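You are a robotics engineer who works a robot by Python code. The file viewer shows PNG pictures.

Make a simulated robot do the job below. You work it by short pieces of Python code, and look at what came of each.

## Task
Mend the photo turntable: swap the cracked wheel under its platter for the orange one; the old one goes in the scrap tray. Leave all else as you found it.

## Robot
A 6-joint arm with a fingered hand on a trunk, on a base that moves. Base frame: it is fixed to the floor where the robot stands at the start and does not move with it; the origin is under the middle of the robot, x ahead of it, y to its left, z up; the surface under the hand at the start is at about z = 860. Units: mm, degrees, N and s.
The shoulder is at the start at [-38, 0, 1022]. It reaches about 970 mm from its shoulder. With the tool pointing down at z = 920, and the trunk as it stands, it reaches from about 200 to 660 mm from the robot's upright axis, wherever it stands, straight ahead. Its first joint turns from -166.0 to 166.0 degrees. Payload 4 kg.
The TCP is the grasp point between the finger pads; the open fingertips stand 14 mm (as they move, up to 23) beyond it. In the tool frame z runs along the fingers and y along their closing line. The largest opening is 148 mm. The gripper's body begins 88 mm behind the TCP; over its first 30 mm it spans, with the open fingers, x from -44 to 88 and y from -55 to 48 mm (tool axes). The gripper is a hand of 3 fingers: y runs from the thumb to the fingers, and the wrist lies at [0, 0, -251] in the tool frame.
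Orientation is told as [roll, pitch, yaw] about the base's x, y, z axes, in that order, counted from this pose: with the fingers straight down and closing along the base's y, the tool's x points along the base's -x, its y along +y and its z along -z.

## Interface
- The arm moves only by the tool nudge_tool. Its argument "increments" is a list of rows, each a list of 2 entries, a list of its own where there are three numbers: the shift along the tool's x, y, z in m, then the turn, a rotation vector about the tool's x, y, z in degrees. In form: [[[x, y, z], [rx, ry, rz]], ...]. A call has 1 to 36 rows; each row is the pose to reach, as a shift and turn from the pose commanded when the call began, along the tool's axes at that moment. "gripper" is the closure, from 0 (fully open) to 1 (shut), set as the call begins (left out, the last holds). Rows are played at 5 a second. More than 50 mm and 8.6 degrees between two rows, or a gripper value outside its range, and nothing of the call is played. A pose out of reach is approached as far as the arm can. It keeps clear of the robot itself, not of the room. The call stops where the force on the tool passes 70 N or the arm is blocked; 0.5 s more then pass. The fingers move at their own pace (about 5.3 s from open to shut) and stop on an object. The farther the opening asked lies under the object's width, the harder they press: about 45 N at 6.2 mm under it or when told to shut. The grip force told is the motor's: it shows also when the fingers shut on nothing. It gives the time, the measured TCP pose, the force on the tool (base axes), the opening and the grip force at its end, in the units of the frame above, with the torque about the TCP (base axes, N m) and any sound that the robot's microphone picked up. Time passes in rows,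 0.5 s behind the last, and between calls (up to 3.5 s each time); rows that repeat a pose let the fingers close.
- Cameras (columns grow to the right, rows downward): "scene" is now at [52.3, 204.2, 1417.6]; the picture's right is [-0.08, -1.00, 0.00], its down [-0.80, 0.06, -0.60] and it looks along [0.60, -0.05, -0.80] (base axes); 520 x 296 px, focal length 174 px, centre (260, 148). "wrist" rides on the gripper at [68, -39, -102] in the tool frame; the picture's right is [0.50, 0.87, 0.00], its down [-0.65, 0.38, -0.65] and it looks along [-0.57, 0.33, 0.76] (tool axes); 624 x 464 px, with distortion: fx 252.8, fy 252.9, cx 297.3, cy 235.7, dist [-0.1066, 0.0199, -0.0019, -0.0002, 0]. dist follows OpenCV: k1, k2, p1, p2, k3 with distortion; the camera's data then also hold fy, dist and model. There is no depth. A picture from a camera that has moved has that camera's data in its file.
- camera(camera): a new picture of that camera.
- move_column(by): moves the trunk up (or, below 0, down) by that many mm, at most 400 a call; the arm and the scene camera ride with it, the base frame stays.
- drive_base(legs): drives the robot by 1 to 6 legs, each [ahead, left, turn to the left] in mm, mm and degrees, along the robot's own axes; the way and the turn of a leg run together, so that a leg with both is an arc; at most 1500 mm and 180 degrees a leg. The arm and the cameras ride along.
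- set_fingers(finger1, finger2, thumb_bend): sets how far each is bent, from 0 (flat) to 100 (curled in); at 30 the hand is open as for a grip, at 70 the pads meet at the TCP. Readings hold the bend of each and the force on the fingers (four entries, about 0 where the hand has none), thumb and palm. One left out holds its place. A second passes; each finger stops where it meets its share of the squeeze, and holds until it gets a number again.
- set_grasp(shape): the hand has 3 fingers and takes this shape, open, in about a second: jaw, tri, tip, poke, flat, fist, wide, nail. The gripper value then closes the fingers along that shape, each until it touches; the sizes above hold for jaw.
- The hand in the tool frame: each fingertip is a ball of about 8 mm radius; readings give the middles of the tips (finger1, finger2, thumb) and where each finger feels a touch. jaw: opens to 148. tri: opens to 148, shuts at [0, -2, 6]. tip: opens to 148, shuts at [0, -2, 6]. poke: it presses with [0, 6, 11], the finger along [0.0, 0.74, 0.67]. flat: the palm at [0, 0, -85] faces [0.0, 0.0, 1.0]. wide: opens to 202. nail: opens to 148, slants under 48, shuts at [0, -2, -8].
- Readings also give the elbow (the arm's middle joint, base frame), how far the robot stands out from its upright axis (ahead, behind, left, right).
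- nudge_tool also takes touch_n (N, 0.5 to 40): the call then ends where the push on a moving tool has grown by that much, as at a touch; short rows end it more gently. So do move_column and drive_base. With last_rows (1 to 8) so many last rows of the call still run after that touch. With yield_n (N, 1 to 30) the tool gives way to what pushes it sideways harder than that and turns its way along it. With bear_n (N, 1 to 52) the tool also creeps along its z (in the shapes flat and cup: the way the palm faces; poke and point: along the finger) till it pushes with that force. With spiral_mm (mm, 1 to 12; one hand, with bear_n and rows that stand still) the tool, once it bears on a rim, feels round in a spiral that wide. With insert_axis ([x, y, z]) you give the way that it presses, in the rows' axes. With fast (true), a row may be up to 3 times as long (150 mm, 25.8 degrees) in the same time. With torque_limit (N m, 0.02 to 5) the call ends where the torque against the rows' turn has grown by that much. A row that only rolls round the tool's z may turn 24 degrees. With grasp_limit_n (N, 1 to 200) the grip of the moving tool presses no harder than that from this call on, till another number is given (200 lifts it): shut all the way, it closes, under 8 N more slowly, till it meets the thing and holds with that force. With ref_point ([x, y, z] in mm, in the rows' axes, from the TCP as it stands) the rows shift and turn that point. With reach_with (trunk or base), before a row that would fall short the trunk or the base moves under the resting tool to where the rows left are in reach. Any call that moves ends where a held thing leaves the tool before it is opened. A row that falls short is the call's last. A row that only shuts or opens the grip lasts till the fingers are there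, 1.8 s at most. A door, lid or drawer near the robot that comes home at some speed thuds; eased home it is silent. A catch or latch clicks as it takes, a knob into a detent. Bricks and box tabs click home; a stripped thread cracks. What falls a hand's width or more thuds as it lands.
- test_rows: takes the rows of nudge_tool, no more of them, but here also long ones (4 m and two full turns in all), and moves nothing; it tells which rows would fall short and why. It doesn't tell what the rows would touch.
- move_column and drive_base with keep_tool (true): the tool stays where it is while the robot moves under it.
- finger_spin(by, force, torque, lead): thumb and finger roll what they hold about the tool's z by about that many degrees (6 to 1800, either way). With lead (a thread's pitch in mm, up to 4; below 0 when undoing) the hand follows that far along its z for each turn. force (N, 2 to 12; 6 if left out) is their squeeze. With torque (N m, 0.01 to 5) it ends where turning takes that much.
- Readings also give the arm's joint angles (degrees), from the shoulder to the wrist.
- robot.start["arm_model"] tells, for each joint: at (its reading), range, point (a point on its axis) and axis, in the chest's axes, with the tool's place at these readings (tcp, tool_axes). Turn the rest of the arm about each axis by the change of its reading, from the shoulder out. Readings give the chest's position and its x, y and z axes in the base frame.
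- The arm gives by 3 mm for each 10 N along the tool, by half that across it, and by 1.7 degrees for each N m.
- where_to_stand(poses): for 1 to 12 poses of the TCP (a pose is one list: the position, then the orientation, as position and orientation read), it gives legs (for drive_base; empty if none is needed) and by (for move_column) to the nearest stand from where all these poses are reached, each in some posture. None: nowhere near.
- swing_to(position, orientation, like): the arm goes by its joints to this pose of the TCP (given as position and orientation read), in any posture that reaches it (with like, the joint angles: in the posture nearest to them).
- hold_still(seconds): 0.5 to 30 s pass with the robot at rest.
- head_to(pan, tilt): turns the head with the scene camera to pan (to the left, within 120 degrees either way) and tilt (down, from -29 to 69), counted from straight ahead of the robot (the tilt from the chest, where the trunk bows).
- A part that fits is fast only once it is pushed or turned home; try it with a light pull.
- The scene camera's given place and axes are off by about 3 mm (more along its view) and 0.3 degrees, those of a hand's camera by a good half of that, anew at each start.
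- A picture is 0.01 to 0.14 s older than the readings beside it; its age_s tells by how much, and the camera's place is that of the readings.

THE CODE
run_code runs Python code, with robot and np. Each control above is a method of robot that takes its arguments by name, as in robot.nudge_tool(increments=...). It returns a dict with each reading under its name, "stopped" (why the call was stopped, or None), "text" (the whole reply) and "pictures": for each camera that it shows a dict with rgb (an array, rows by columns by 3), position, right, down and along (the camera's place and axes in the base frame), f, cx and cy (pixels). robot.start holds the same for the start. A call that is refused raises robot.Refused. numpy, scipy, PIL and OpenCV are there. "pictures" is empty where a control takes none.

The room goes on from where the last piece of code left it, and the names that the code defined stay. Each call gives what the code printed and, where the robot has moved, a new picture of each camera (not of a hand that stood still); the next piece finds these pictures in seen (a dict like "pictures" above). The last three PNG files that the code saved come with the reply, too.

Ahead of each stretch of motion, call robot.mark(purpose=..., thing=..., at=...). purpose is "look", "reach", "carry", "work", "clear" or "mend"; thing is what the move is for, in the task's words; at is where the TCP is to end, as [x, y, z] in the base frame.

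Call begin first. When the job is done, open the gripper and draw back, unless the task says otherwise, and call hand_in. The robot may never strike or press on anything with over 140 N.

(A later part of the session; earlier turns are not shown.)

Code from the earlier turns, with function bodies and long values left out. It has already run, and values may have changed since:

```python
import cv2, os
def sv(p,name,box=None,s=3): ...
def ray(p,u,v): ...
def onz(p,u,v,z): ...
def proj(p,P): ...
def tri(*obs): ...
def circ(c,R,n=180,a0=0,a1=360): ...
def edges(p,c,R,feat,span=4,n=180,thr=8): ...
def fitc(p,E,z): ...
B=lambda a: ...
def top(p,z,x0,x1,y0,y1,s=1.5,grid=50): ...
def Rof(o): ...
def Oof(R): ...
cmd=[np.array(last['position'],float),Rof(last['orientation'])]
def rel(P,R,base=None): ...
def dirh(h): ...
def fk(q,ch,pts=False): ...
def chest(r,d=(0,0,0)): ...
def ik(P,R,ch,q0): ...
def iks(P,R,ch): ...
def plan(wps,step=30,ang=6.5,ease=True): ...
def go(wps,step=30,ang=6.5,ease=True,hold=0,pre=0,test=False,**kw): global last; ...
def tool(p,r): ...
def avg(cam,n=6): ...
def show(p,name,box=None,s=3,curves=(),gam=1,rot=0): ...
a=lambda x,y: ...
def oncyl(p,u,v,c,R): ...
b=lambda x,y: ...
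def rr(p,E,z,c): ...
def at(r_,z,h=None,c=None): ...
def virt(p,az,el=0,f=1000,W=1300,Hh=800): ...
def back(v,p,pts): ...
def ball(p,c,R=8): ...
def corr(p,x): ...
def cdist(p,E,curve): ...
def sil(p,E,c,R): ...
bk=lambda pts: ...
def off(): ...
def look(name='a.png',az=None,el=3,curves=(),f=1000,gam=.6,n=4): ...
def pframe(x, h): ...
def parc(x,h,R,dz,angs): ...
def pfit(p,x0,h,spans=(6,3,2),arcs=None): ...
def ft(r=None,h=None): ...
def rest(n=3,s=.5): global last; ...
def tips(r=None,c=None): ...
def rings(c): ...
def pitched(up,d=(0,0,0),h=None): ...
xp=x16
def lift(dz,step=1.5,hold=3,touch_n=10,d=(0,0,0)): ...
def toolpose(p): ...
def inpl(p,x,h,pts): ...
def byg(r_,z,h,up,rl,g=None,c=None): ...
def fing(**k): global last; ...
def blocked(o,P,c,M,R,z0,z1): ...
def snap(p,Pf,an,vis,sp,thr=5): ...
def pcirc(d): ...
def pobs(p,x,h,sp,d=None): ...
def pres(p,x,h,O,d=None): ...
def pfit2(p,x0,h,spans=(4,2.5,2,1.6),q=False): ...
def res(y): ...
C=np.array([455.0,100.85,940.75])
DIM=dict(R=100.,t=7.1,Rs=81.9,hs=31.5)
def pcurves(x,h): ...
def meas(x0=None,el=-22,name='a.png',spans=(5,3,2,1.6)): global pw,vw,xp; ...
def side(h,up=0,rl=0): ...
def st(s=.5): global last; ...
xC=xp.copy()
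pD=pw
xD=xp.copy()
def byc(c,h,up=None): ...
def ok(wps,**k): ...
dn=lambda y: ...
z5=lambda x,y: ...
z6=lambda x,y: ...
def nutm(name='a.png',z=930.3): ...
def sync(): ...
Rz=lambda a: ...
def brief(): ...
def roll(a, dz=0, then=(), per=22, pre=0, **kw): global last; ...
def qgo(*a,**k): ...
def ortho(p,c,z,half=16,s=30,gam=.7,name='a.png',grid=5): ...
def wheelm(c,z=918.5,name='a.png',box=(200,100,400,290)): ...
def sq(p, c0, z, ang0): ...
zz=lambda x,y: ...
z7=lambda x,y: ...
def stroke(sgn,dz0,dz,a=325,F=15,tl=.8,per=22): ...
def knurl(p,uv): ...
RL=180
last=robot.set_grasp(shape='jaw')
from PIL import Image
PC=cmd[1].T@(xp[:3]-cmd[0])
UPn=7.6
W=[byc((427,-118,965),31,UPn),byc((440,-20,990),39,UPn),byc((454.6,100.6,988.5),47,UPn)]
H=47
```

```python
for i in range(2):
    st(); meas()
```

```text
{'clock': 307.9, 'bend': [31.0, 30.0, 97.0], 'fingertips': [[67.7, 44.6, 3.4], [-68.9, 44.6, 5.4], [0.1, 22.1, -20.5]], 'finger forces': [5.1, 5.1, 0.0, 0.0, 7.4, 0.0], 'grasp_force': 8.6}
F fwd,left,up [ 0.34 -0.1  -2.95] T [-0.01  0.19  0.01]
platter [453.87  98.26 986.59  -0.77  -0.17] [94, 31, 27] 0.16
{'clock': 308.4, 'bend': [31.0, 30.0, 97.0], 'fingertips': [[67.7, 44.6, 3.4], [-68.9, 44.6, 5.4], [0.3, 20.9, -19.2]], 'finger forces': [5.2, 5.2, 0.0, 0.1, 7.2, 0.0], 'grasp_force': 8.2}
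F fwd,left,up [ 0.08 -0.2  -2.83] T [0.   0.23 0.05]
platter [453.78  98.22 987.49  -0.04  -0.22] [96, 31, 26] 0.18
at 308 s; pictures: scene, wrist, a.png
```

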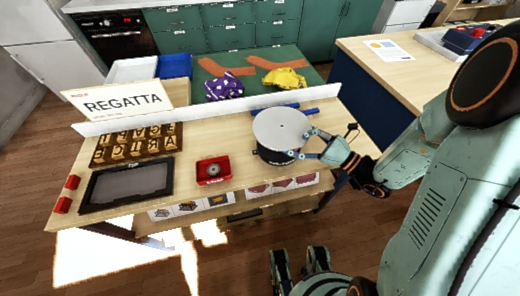

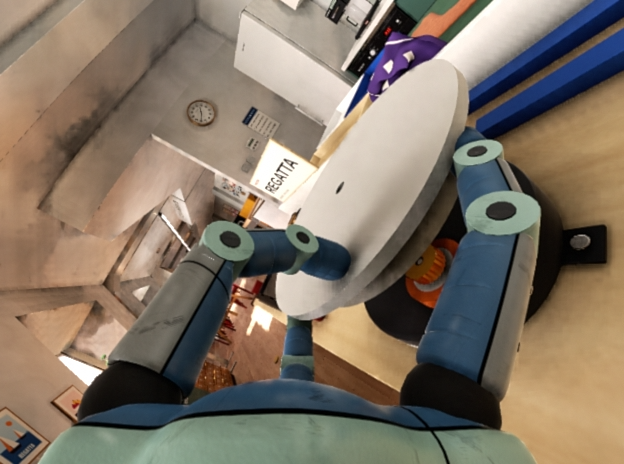

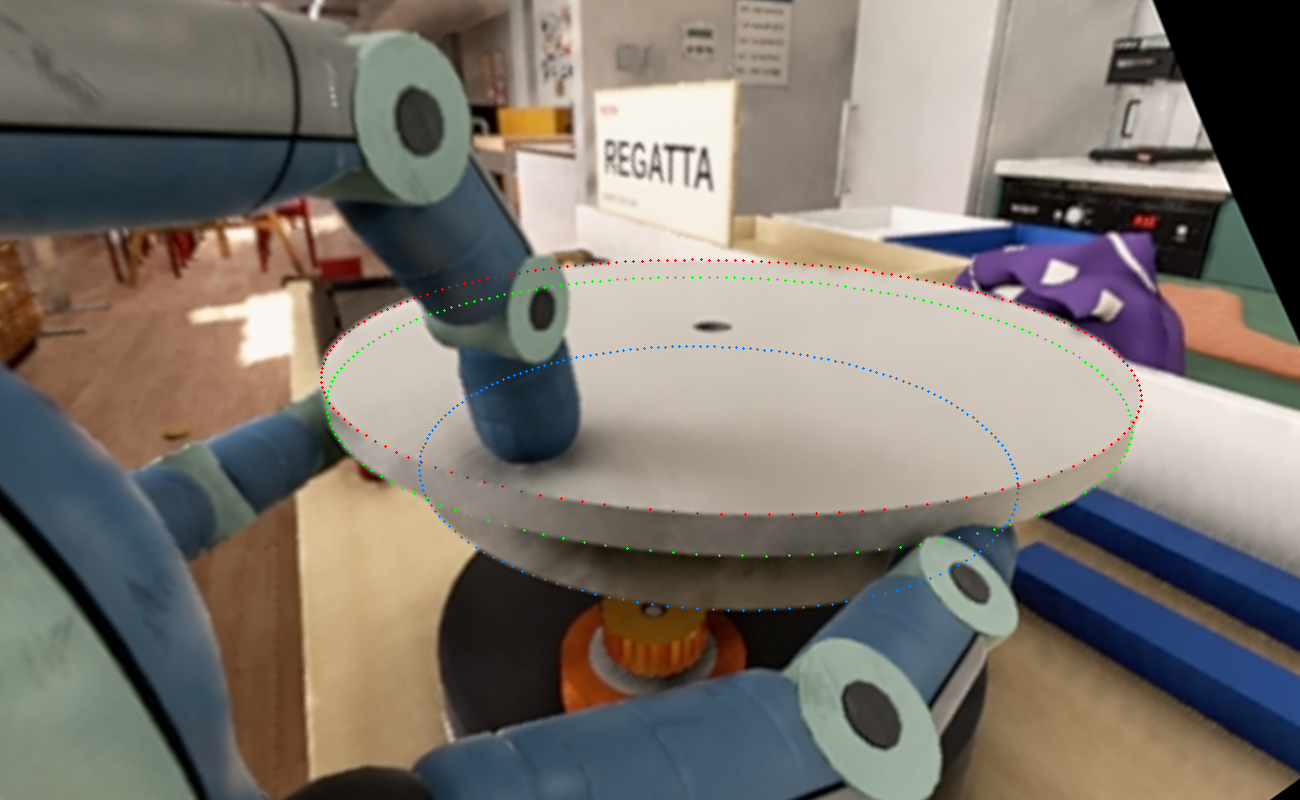

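```python
def rect(p,z,x0=340,x1=580,y0=-40,y1=200,s=3):
    X,Y=np.meshgrid(np.arange(x0,x1,1/s),np.arange(y1,y0,-1/s)); P=np.stack([X,Y,np.full(X.shape,z)],-1).reshape(-1,3)
    uv=proj(p,P).reshape(*X.shape,2).astype(np.float32)
    return np.clip(cv2.remap(np.asarray(p['rgb']).astype(np.float32),uv[...,0],uv[...,1],cv2.INTER_CUBIC),0,255)
A=rect(pD,864);B=rect(pw,864)
A2=rect(pD,903);B2=rect(pw,903)
im=np.vstack([np.hstack([A,B]),np.hstack([A2,B2])])
Image.fromarray((255*(im/255)**.6).astype(np.uint8)).save('a.png')
```

```text
at 308 s; pictures: a.png
```

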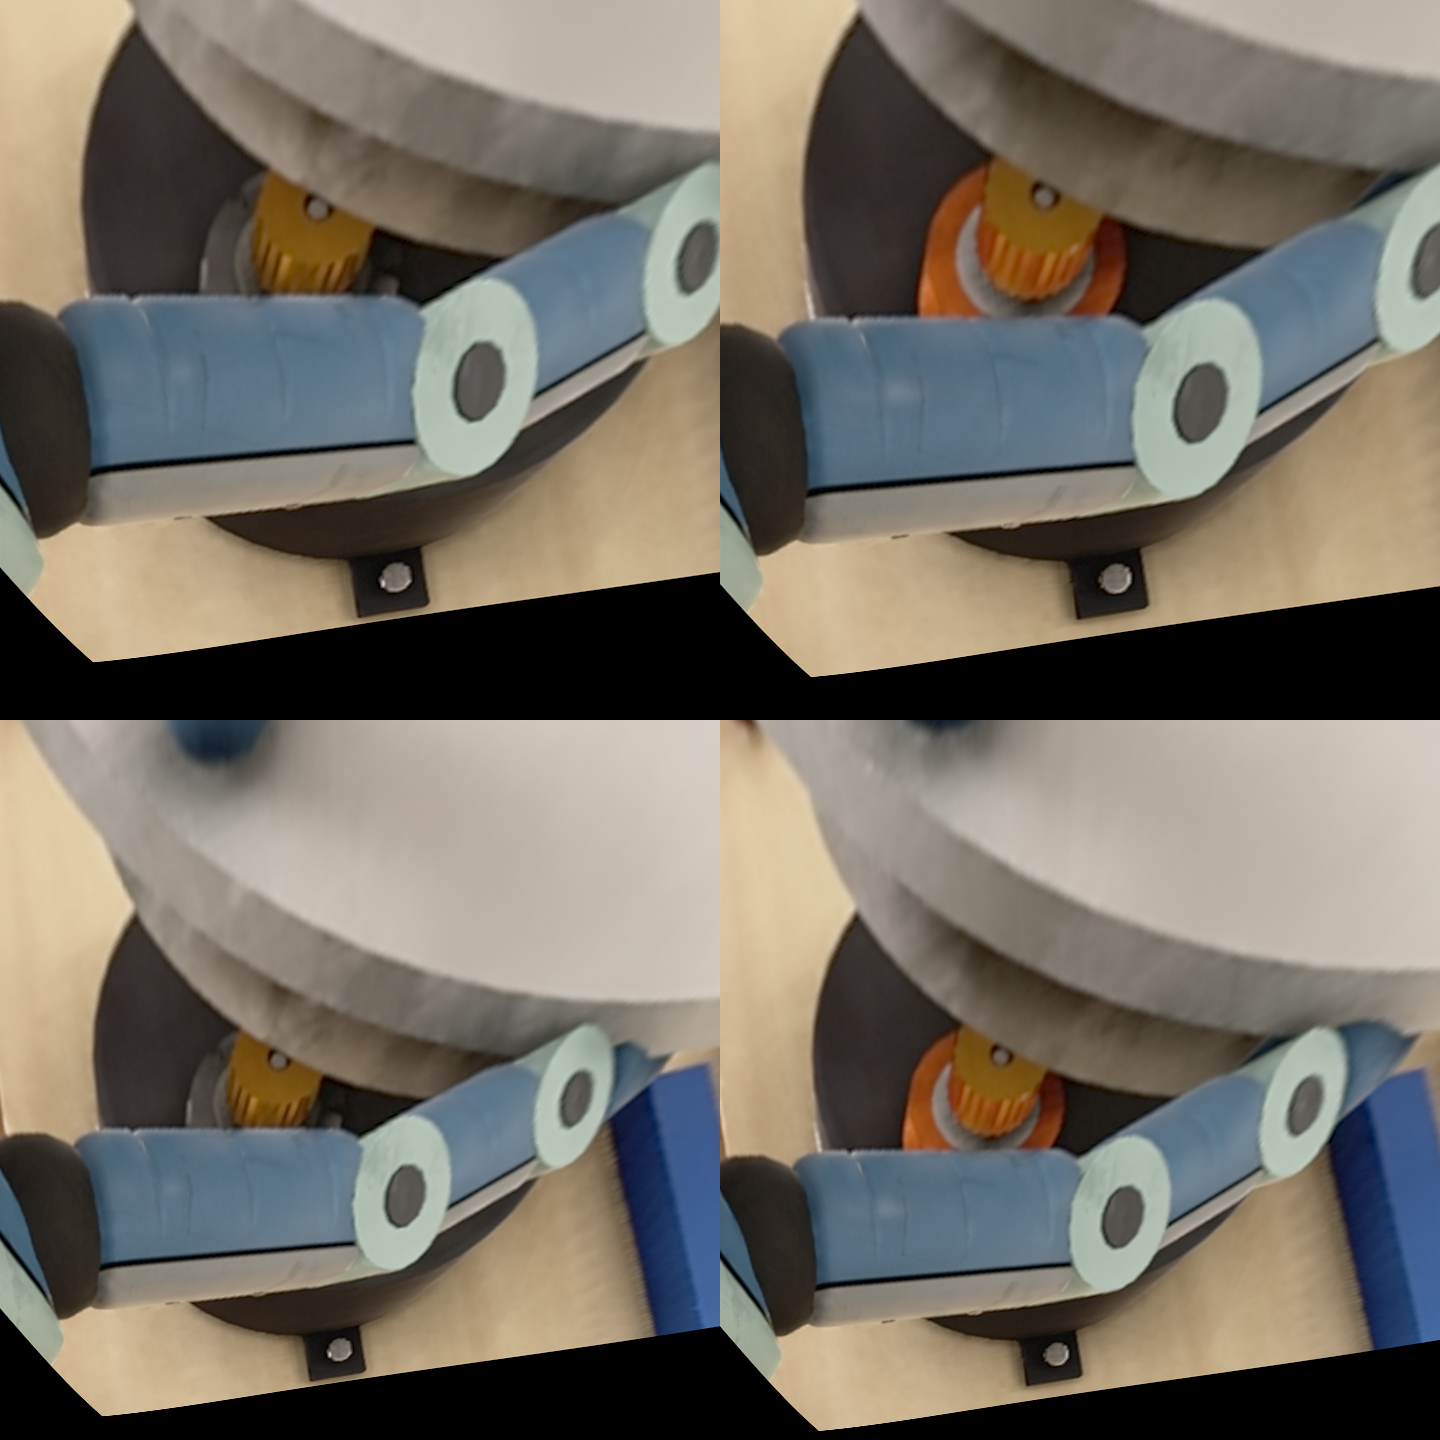

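```python
TG=np.array([454.9,101.0])
UP=8.2
d=np.array([*(TG-xp[:2]),-12.0])
qgo([pitched(UP,d)],step=4,ang=1); ft()
meas([454.9,101,975.5,0,0]); print(inpl(pw,xp,H,last['fingertips']), off())
```

```text
{'position': [406.2, 47.6, 1005.9], 'orientation': [-98.0, 0.3, 136.8], 'contact_force': [-1.1, 0.3, -2.5], 'ft_torque': [-0.13, 0.16, 0.0], 'opening': 60.7, 'grasp_force': 8.7, 'finger forces': [5.1, 5.1, 0.0, 0.0, 7.2, 0.0], 'fingertips': [[67.7, 44.6, 3.4], [-68.9, 44.6, 5.4], [0.2, 22.1, -19.6]], 'touch': [[68.2, 37.8, 2.8], [-67.8, 37.7, 3.4], [0.5, 28.0, -20.6]]} j6 5.6
F fwd,left,up [-0.53  1.01 -2.5 ] T [0.03 0.2  0.  ]
platter [454.47 101.44 976.15   0.4   -0.14] [93, 34, 26] 0.19
([[62.7, -67.4, -13.0], [60.5, 69.2, -12.8], [88.4, 0.1, 6.2]], 'relpitch', np.float64(7.7), 'relroll', np.float64(0.0)) [ 0.28 -4.41 -0.67]
at 310 s; pictures: scene, wrist, a.png
```

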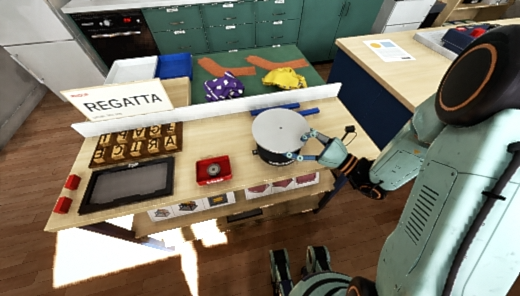

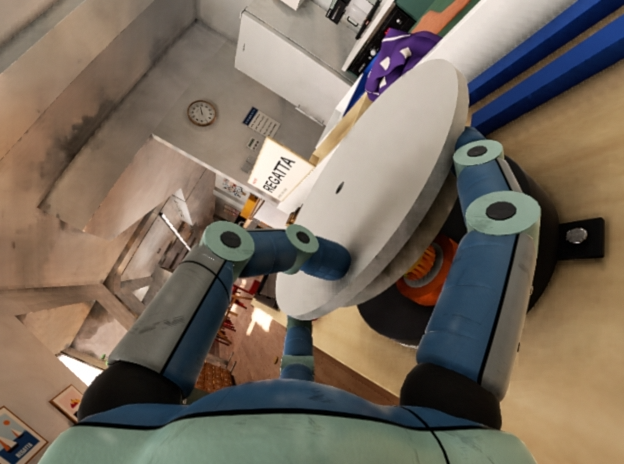

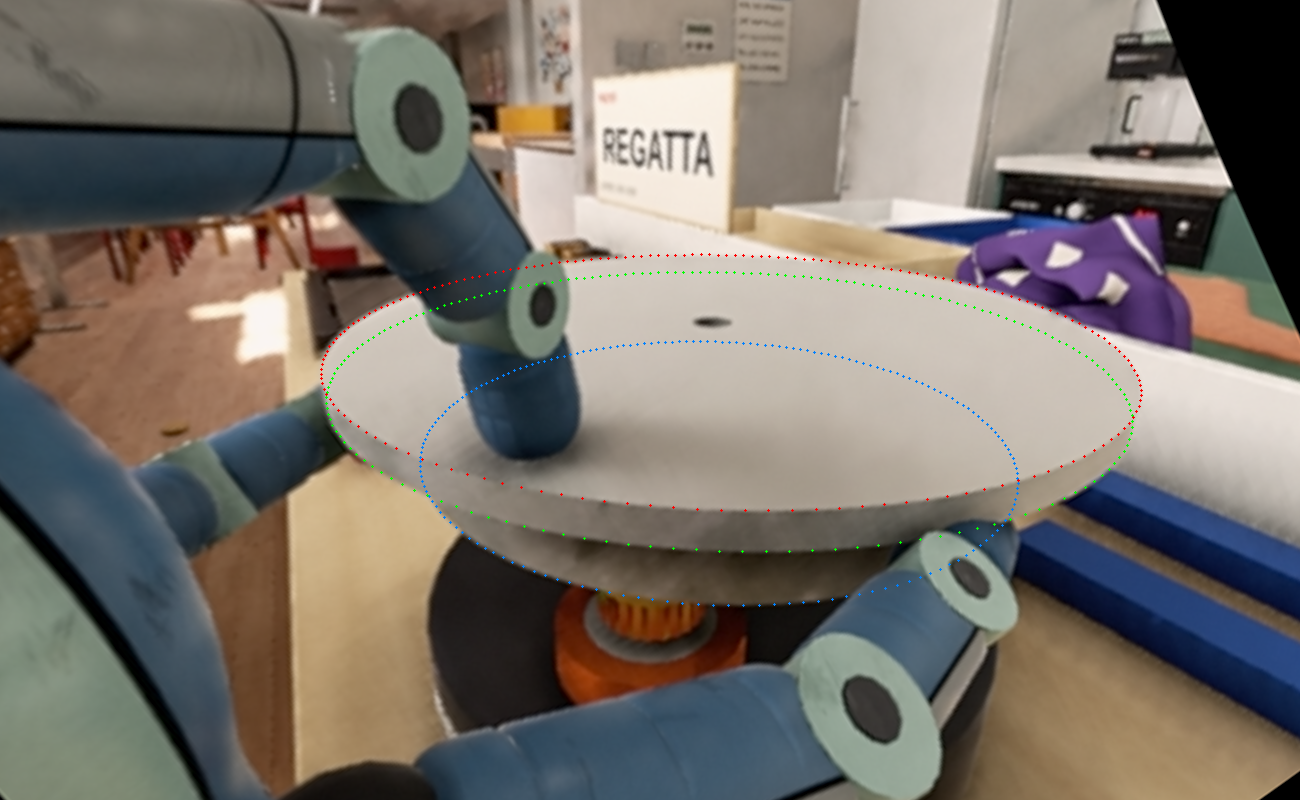

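```python
z0=last['position'][2]
qgo([(cmd[0]+[0.2,-0.5,-20],cmd[1])],step=2.5,touch_n=3.5); ft()
meas([454.7,101,976.1+last['position'][2]-z0,0,0]); print(inpl(pw,xp,H,last['fingertips']), off(), last['stopped'])
```

```text
{'position': [406.4, 48.1, 986.6], 'orientation': [-98.3, 0.4, 136.9], 'contact_force': [-0.7, -0.3, -2.6], 'ft_torque': [-0.16, 0.14, -0.01], 'opening': 60.7, 'grasp_force': 9.1, 'finger forces': [5.2, 5.1, 0.0, 0.0, 7.4, 0.0], 'fingertips': [[67.7, 44.6, 3.4], [-68.9, 44.6, 5.4], [0.2, 22.1, -19.6]], 'touch': [[67.9, 38.1, 3.2], [-68.3, 38.4, 3.3], [0.3, 28.5, -19.2]]} j6 2.5
F fwd,left,up [-0.7   0.31 -2.6 ] T [-0.01  0.21 -0.01]
platter [453.47 102.04 955.76  -0.22  -0.12] [101, 30, 27] 0.12
([[62.5, -67.7, -12.9], [60.3, 68.9, -12.7], [88.5, -0.1, 5.9]], 'relpitch', np.float64(8.6), 'relroll', np.float64(0.1)) [ 0.28 -3.41  0.03] None
at 312 s; pictures: scene, wrist, a.png
```

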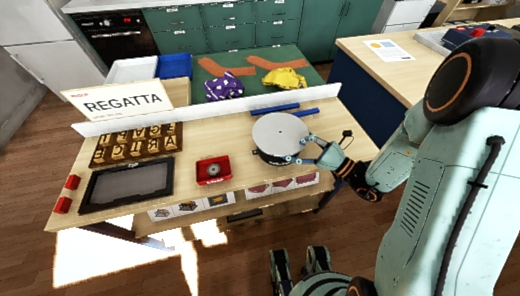

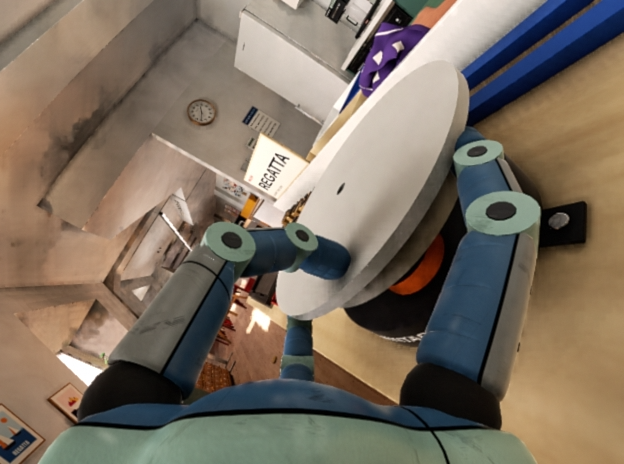

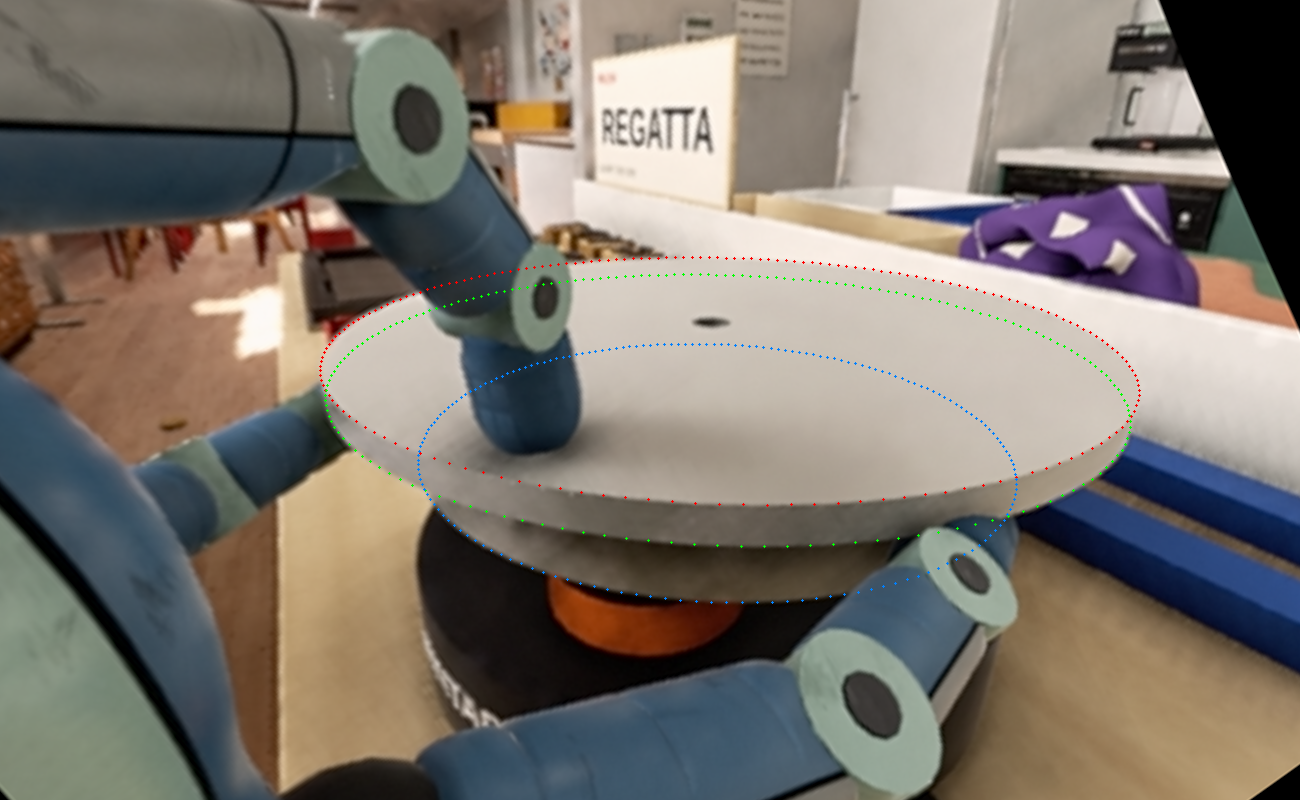

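```python
z0=last['position'][2]; zp=xp[2]
qgo([(cmd[0]+[0.6,-0.7,-4],cmd[1]),(cmd[0]+[0.6,-0.7,-17],cmd[1])],step=2.2,touch_n=3.5); ft()
meas([454.7,101,max(940.5,zp+last['position'][2]-z0),0,0]); print(inpl(pw,xp,H,last['fingertips']), off(), last['stopped'])
```

```text
{'position': [406.3, 47.7, 969.3], 'orientation': [-98.4, 0.4, 137.0], 'contact_force': [-1.8, -0.2, -1.7], 'ft_torque': [-0.13, 0.22, 0.1], 'opening': 60.7, 'grasp_force': 8.2, 'finger forces': [4.5, 4.2, 0.2, 0.0, 7.6, 0.1], 'fingertips': [[67.7, 44.6, 3.4], [-68.9, 44.6, 5.4], [0.2, 22.1, -19.6]], 'touch': [[67.6, 38.5, 2.8], [-69.2, 38.0, 1.5], [-1.5, 27.6, -16.3]]} j6 0.2
F fwd,left,up [-1.37  1.18 -1.7 ] T [0.07 0.25 0.1 ]
platter [454.92 100.57 941.32   0.77  -0.1 ] [102, 31, 25] 0.1
([[62.3, -67.9, -13.1], [60.4, 68.7, -13.2], [88.1, -0.4, 6.0]], 'relpitch', np.float64(7.6), 'relroll', np.float64(0.2)) [-0.42 -3.11 -0.27] None
at 314 s; pictures: scene, wrist, a.png
```

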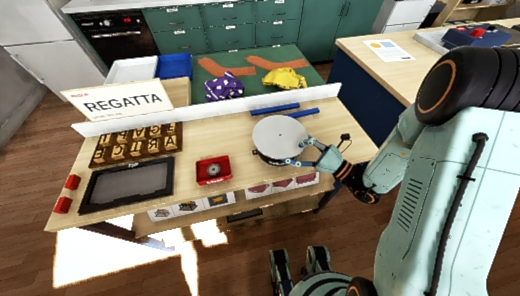

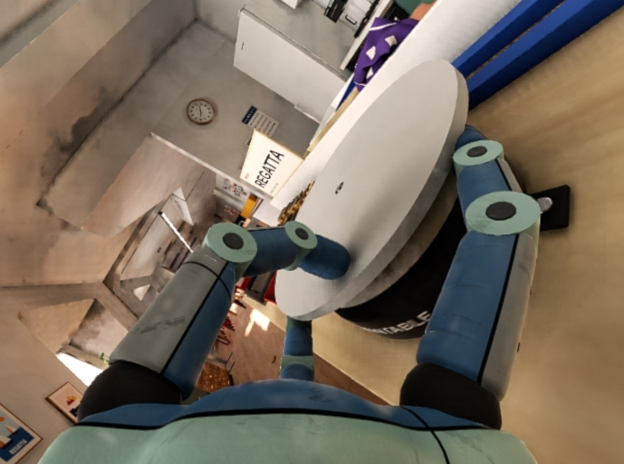

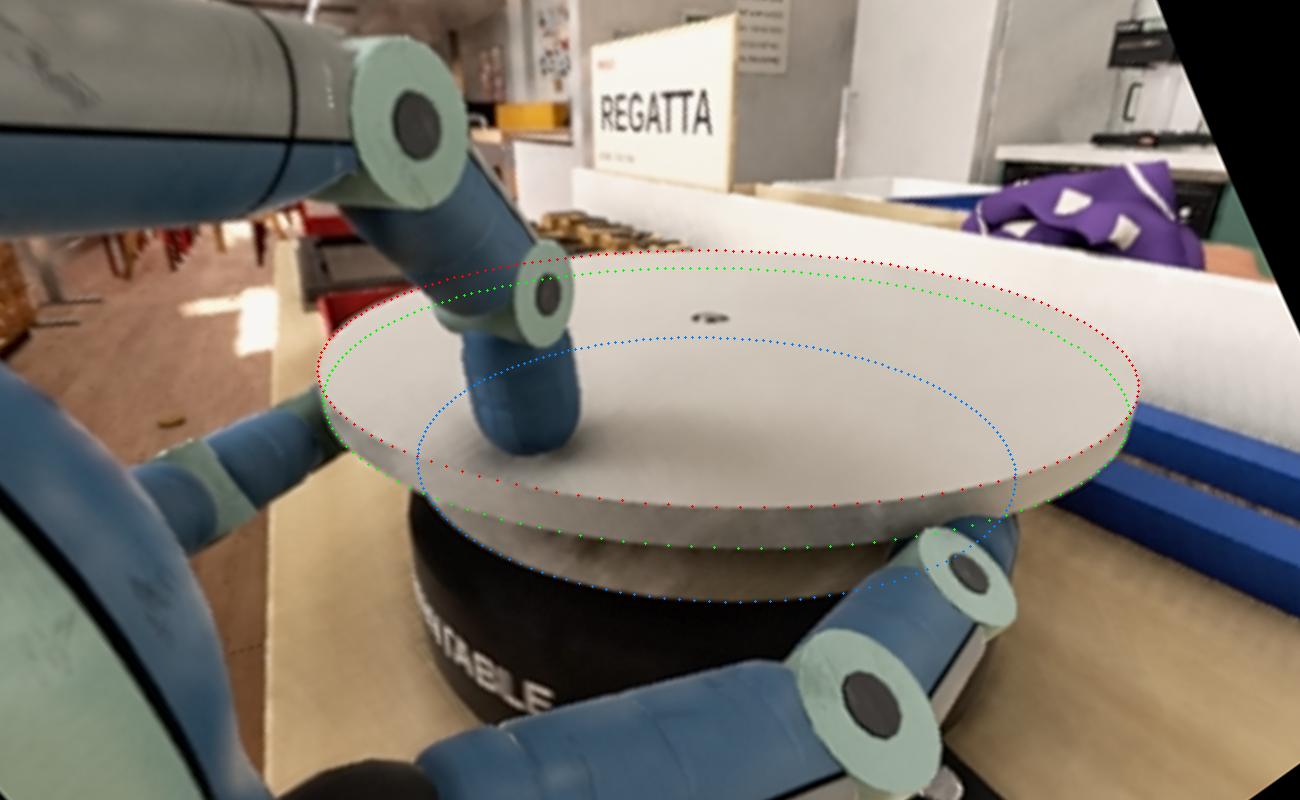

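```python
robot.mark(purpose='clear',thing='platter',at=[float(v) for v in (np.array(last['position'])-dirh(H)*70+[0,0,-10])])
UP=7
qgo([pitched(UP,np.array([-0.3,-0.3,-3.0]))],step=1.5,ang=1,grasp_limit_n=3); ft()
fing(thumb_bend=55); ft()
meas([454.9,100.8,941,0,0]); print(inpl(pw,xp,H,last['fingertips']), off(), last['stopped'])
```

```text
{'position': [407.4, 46.8, 968.6], 'orientation': [-97.3, 0.2, 137.1], 'contact_force': [-0.9, -1.1, -0.3], 'ft_torque': [-0.11, 0.09, 0.0], 'opening': 60.7, 'grasp_force': 4.1, 'finger forces': [1.9, 2.0, 0.0, 0.0, 5.2, 0.0], 'fingertips': [[68.3, 43.7, 5.1], [-68.9, 44.6, 5.4], [0.2, 22.1, -19.6]], 'touch': [[68.1, 36.1, 0.8], [-68.8, 35.5, 0.2], [-1.0, 28.5, -18.0]]} j6 0.9
F fwd,left,up [-1.42 -0.09 -0.3 ] T [-0.01  0.14  0.  ]
{'stopped': None, 'position': [407.3, 48.8, 967.2], 'orientation': [-97.4, 0.1, 137.1], 'bend': [31.0, 31.0, 80.0], 'fingertips': [[68.1, 42.2, 4.4], [-69.1, 42.3, 5.2], [-0.6, 11.2, -10.0]], 'touch': None, 'finger forces': [0.0, 0.0, 0.1, 0.0, 0.0, 0.1], 'grasp_force': 0.1}
F fwd,left,up [-0.62  0.    0.31] T [-0.01  0.01  0.  ]
platter [453.86 101.14 940.08   0.1    0.09] [103, 32, 28] 0.11
([[61.3, -68.9, -15.1], [61.1, 68.4, -15.5], [79.8, -0.2, 13.6]], 'relpitch', np.float64(7.3), 'relroll', np.float64(0.2)) [ 0.34 -2.29  0.4 ] None
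at 316 s; pictures: scene, wrist, a.png
```

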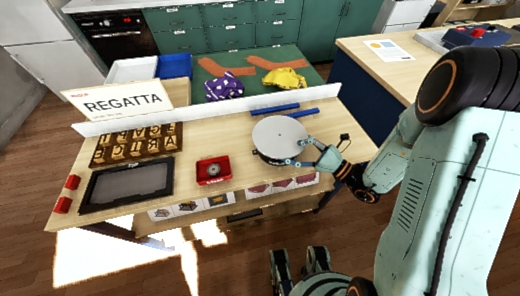

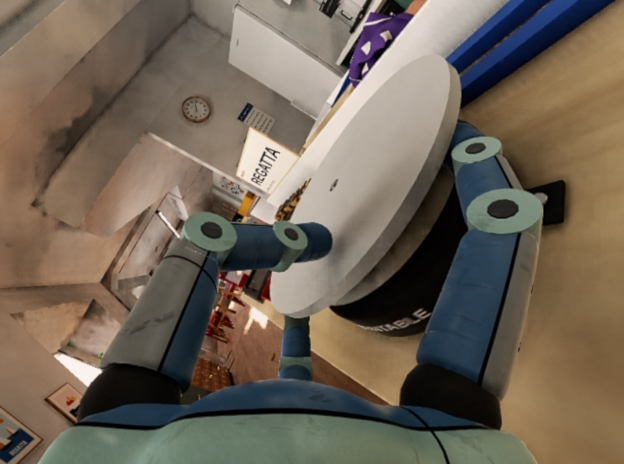

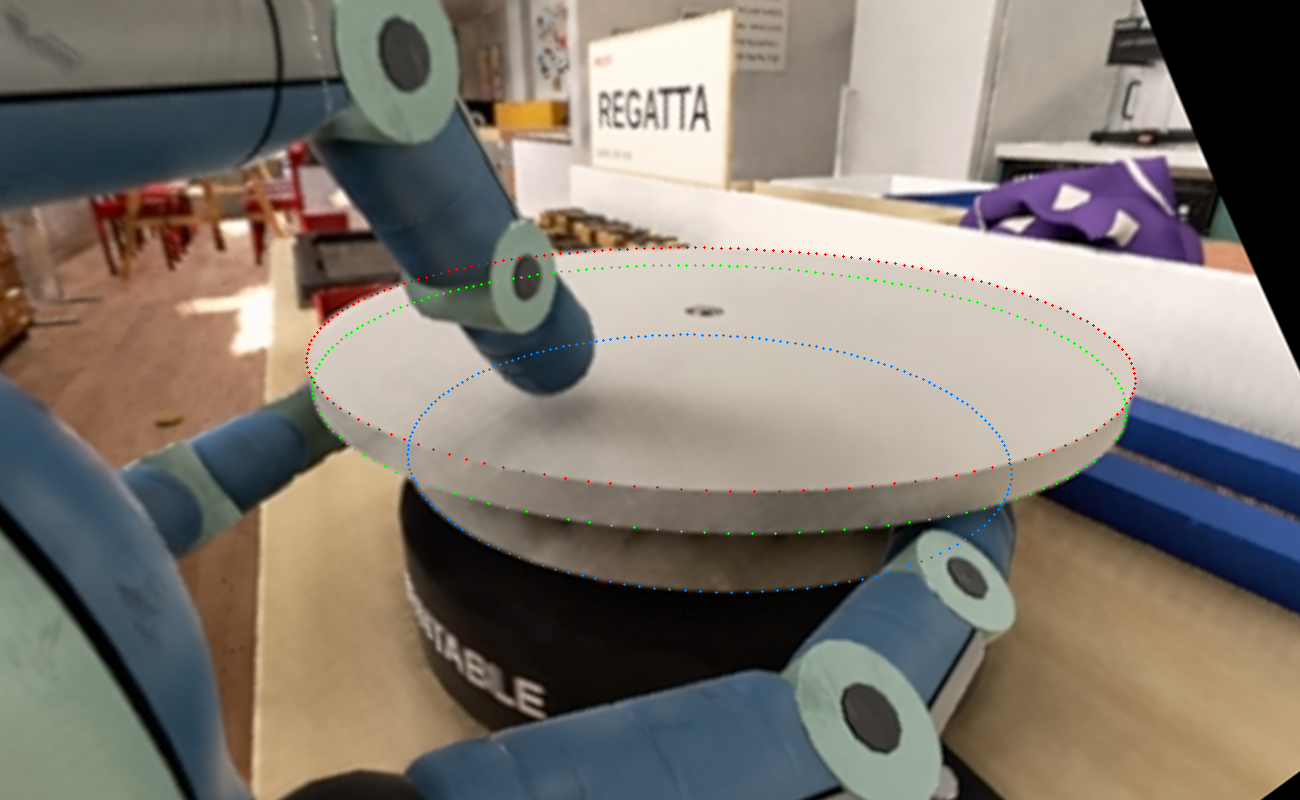

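```python
w1=pitched(5,np.array([0,0,-4.0])-dirh(H)*3)
w2=pitched(4,np.array([0,0,-4.0])-dirh(H)*55)
ok([w1,w2],step=9)
w3=(w2[0]-dirh(H)*45+[0,0,70],side(H-4,0,RL))
ok([w1,w2,w3],step=15)
robot.mark(purpose='clear',thing='platter',at=[float(v) for v in w3[0]])
qgo([w1,w2],step=9); ft()
print(last['stopped'])
```

```text
8 every row is in reach
11 would fall short: row 11 (row 11: joint 3 at its end (1 is at the shoulder); short by 10.0 mm and 1.0 degrees; the last pose is in reach with the trunk moved by -50.0 mm; with reach_with the robot looks for a place from which the rows are in reach)
{'position': [371.1, 9.1, 963.3], 'orientation': [-94.4, 0.4, 137.1], 'contact_force': [0.4, 0.5, 0.4], 'ft_torque': [-0.01, 0.02, -0.01], 'opening': 70.3, 'grasp_force': 0.0, 'finger forces': [0.1, 0.1, 0.0, 0.1, 0.1, 0.0], 'fingertips': [[68.1, 42.2, 4.4], [-69.1, 42.3, 5.2], [0.5, -10.4, 1.1]]} j6 -0.6
F fwd,left,up [0.64 0.05 0.4 ] T [ 0.01  0.02 -0.01]
None
at 318 s; pictures: scene, wrist
```

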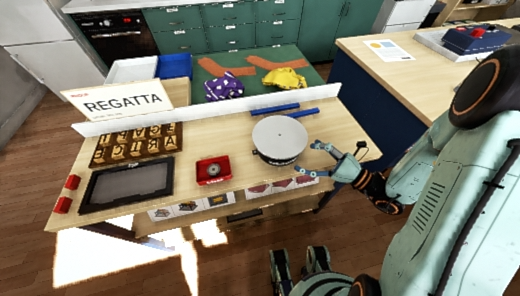

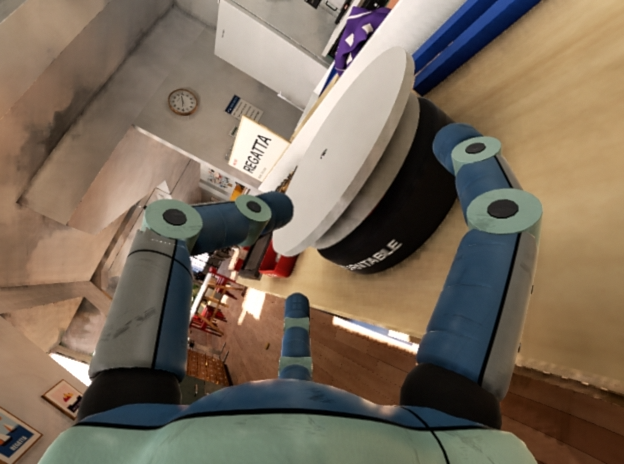

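```python
meas([454.5,100.8,940.3,0,0])
w3=(cmd[0]+[-10,-60,90],side(H-10,0,RL))
ok([w3],step=25)
print(tips())
```

```text
platter [454.12 100.2  940.64   0.09   0.09] [107, 40, 49] 0.1
6 every row is in reach
tips out,left,z [[116.6, -69.6, 922.0], [116.0, 67.6, 921.0], [124.0, -1.6, 973.8]]
[[116.58 -69.59 922.04]
 [116.01  67.61 921.04]
 [124.02  -1.64 973.76]]
at 318 s; pictures: scene, wrist, a.png
```

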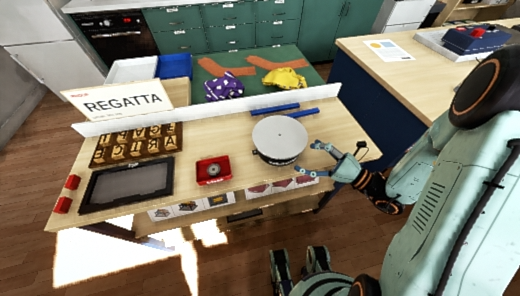

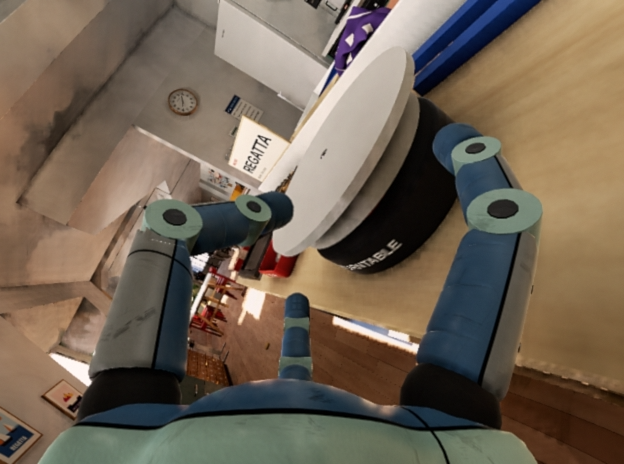

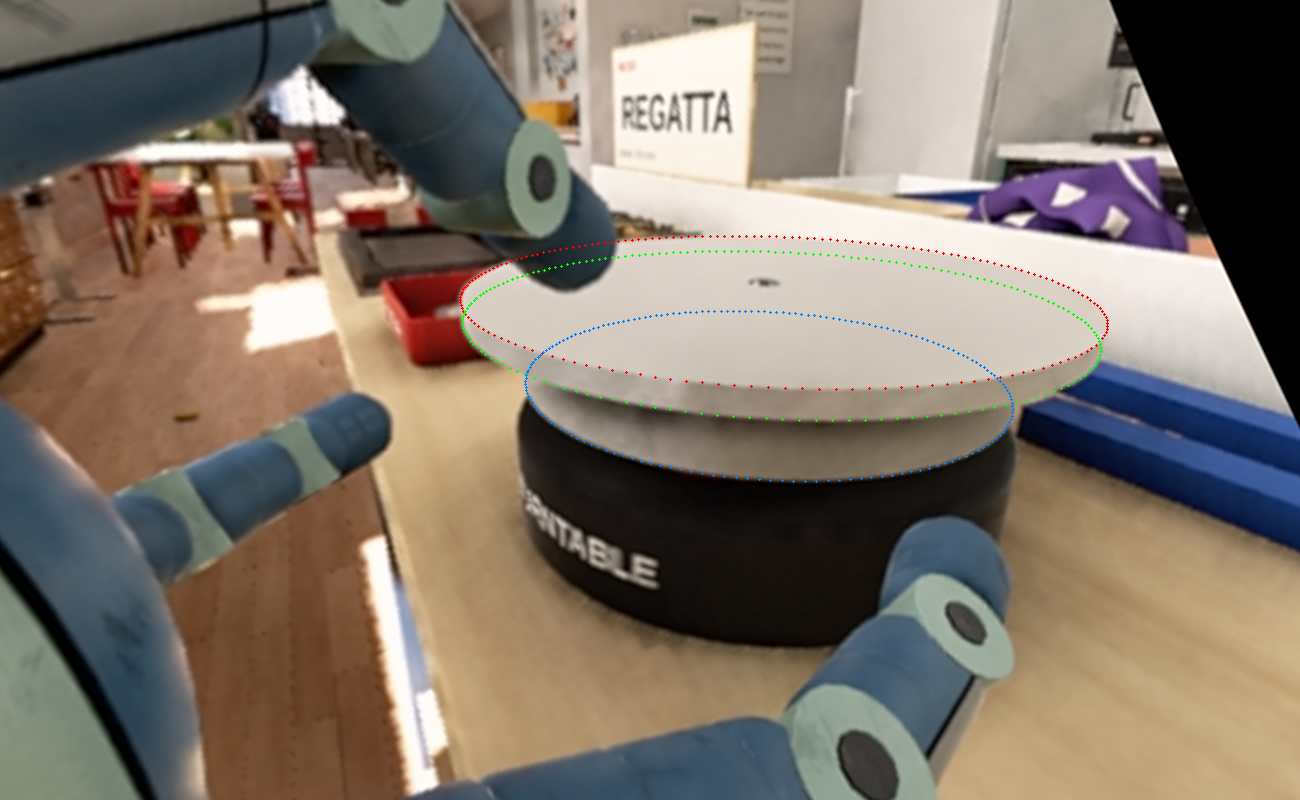

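```python
robot.mark(purpose='clear',thing='platter',at=[float(v) for v in w3[0]])
qgo([w3],step=16,gripper=0.0,grasp_limit_n=200)
print(last['stopped'],last['opening'],last['shape'])
sE=avg('scene',6); s0=robot.start['pictures']['scene']
def crop(p): return cv2.resize(np.asarray(p['rgb']).astype(np.uint8)[60:240,40:400],None,fx=4,fy=4,interpolation=cv2.INTER_CUBIC)
Image.fromarray(np.vstack([crop(s0),crop(sE)])).save('b.png')
```

```text
{'position': [360.7, -49.7, 1053.2], 'orientation': [-90.2, 0.1, 127.2], 'contact_force': [-0.2, 0.7, 0.0], 'ft_torque': [0.0, 0.02, -0.05], 'opening': 146.9, 'grasp_force': 0.0, 'finger forces': [0.1, 0.0, 0.0, 0.0, 0.1, 0.0], 'fingertips': [[70.4, 41.0, 5.4], [-71.1, 41.2, 6.1], [0.5, -81.4, 5.8]]} j6 18.6
None 146.9 jaw
at 321 s; pictures: scene, wrist, b.png
```

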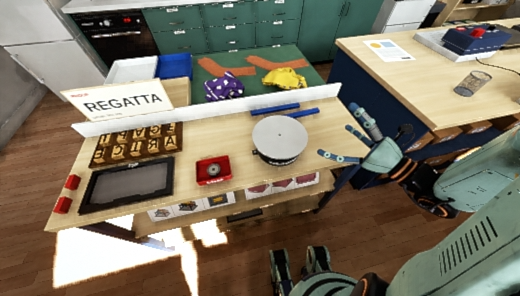

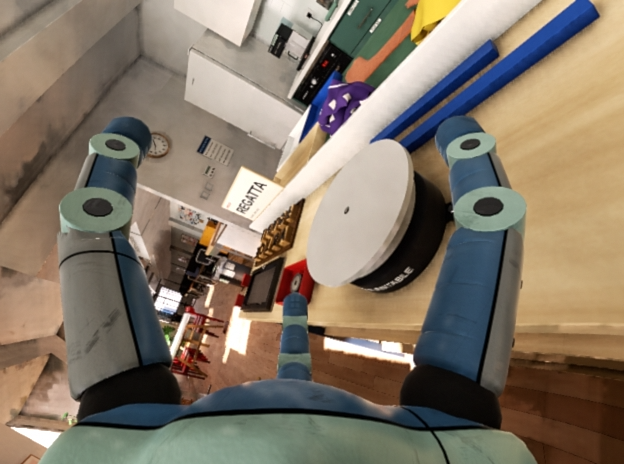

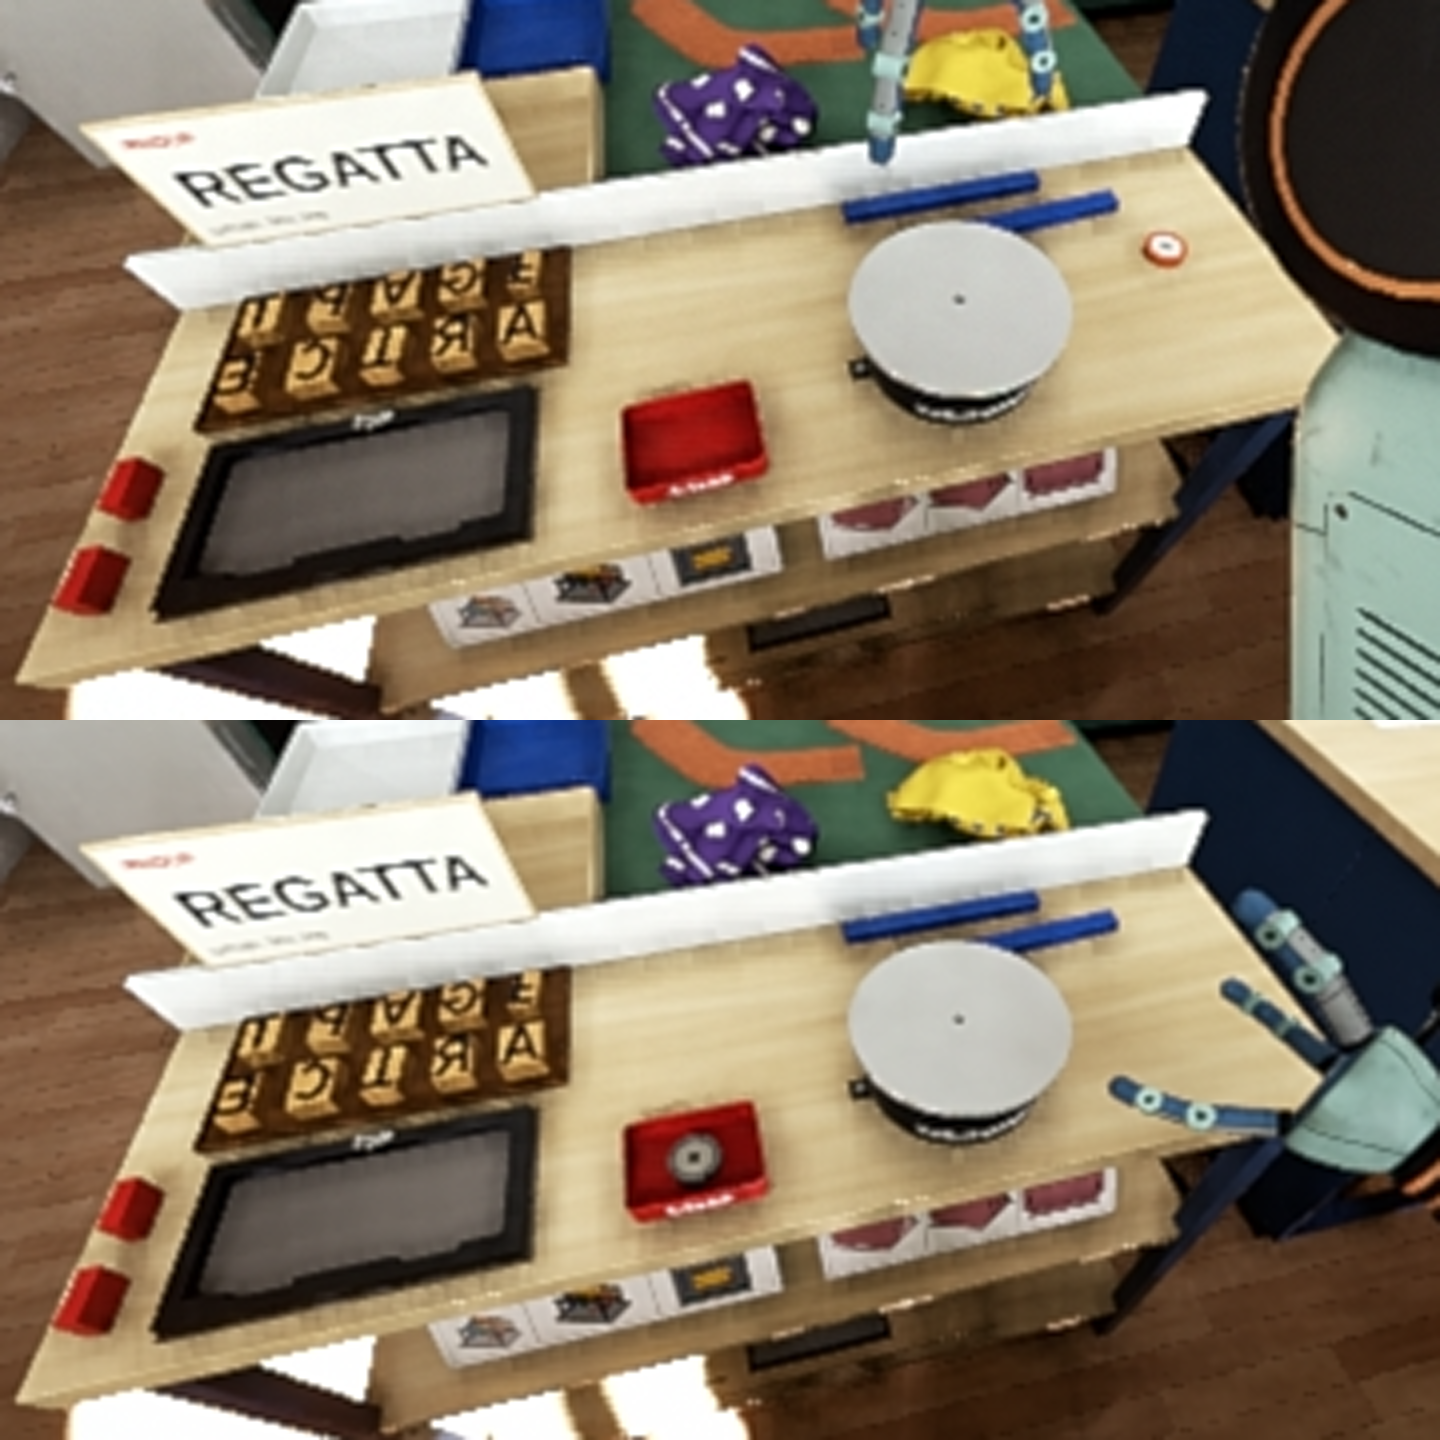

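Request:
hand_in()

```text
Handed in.
```

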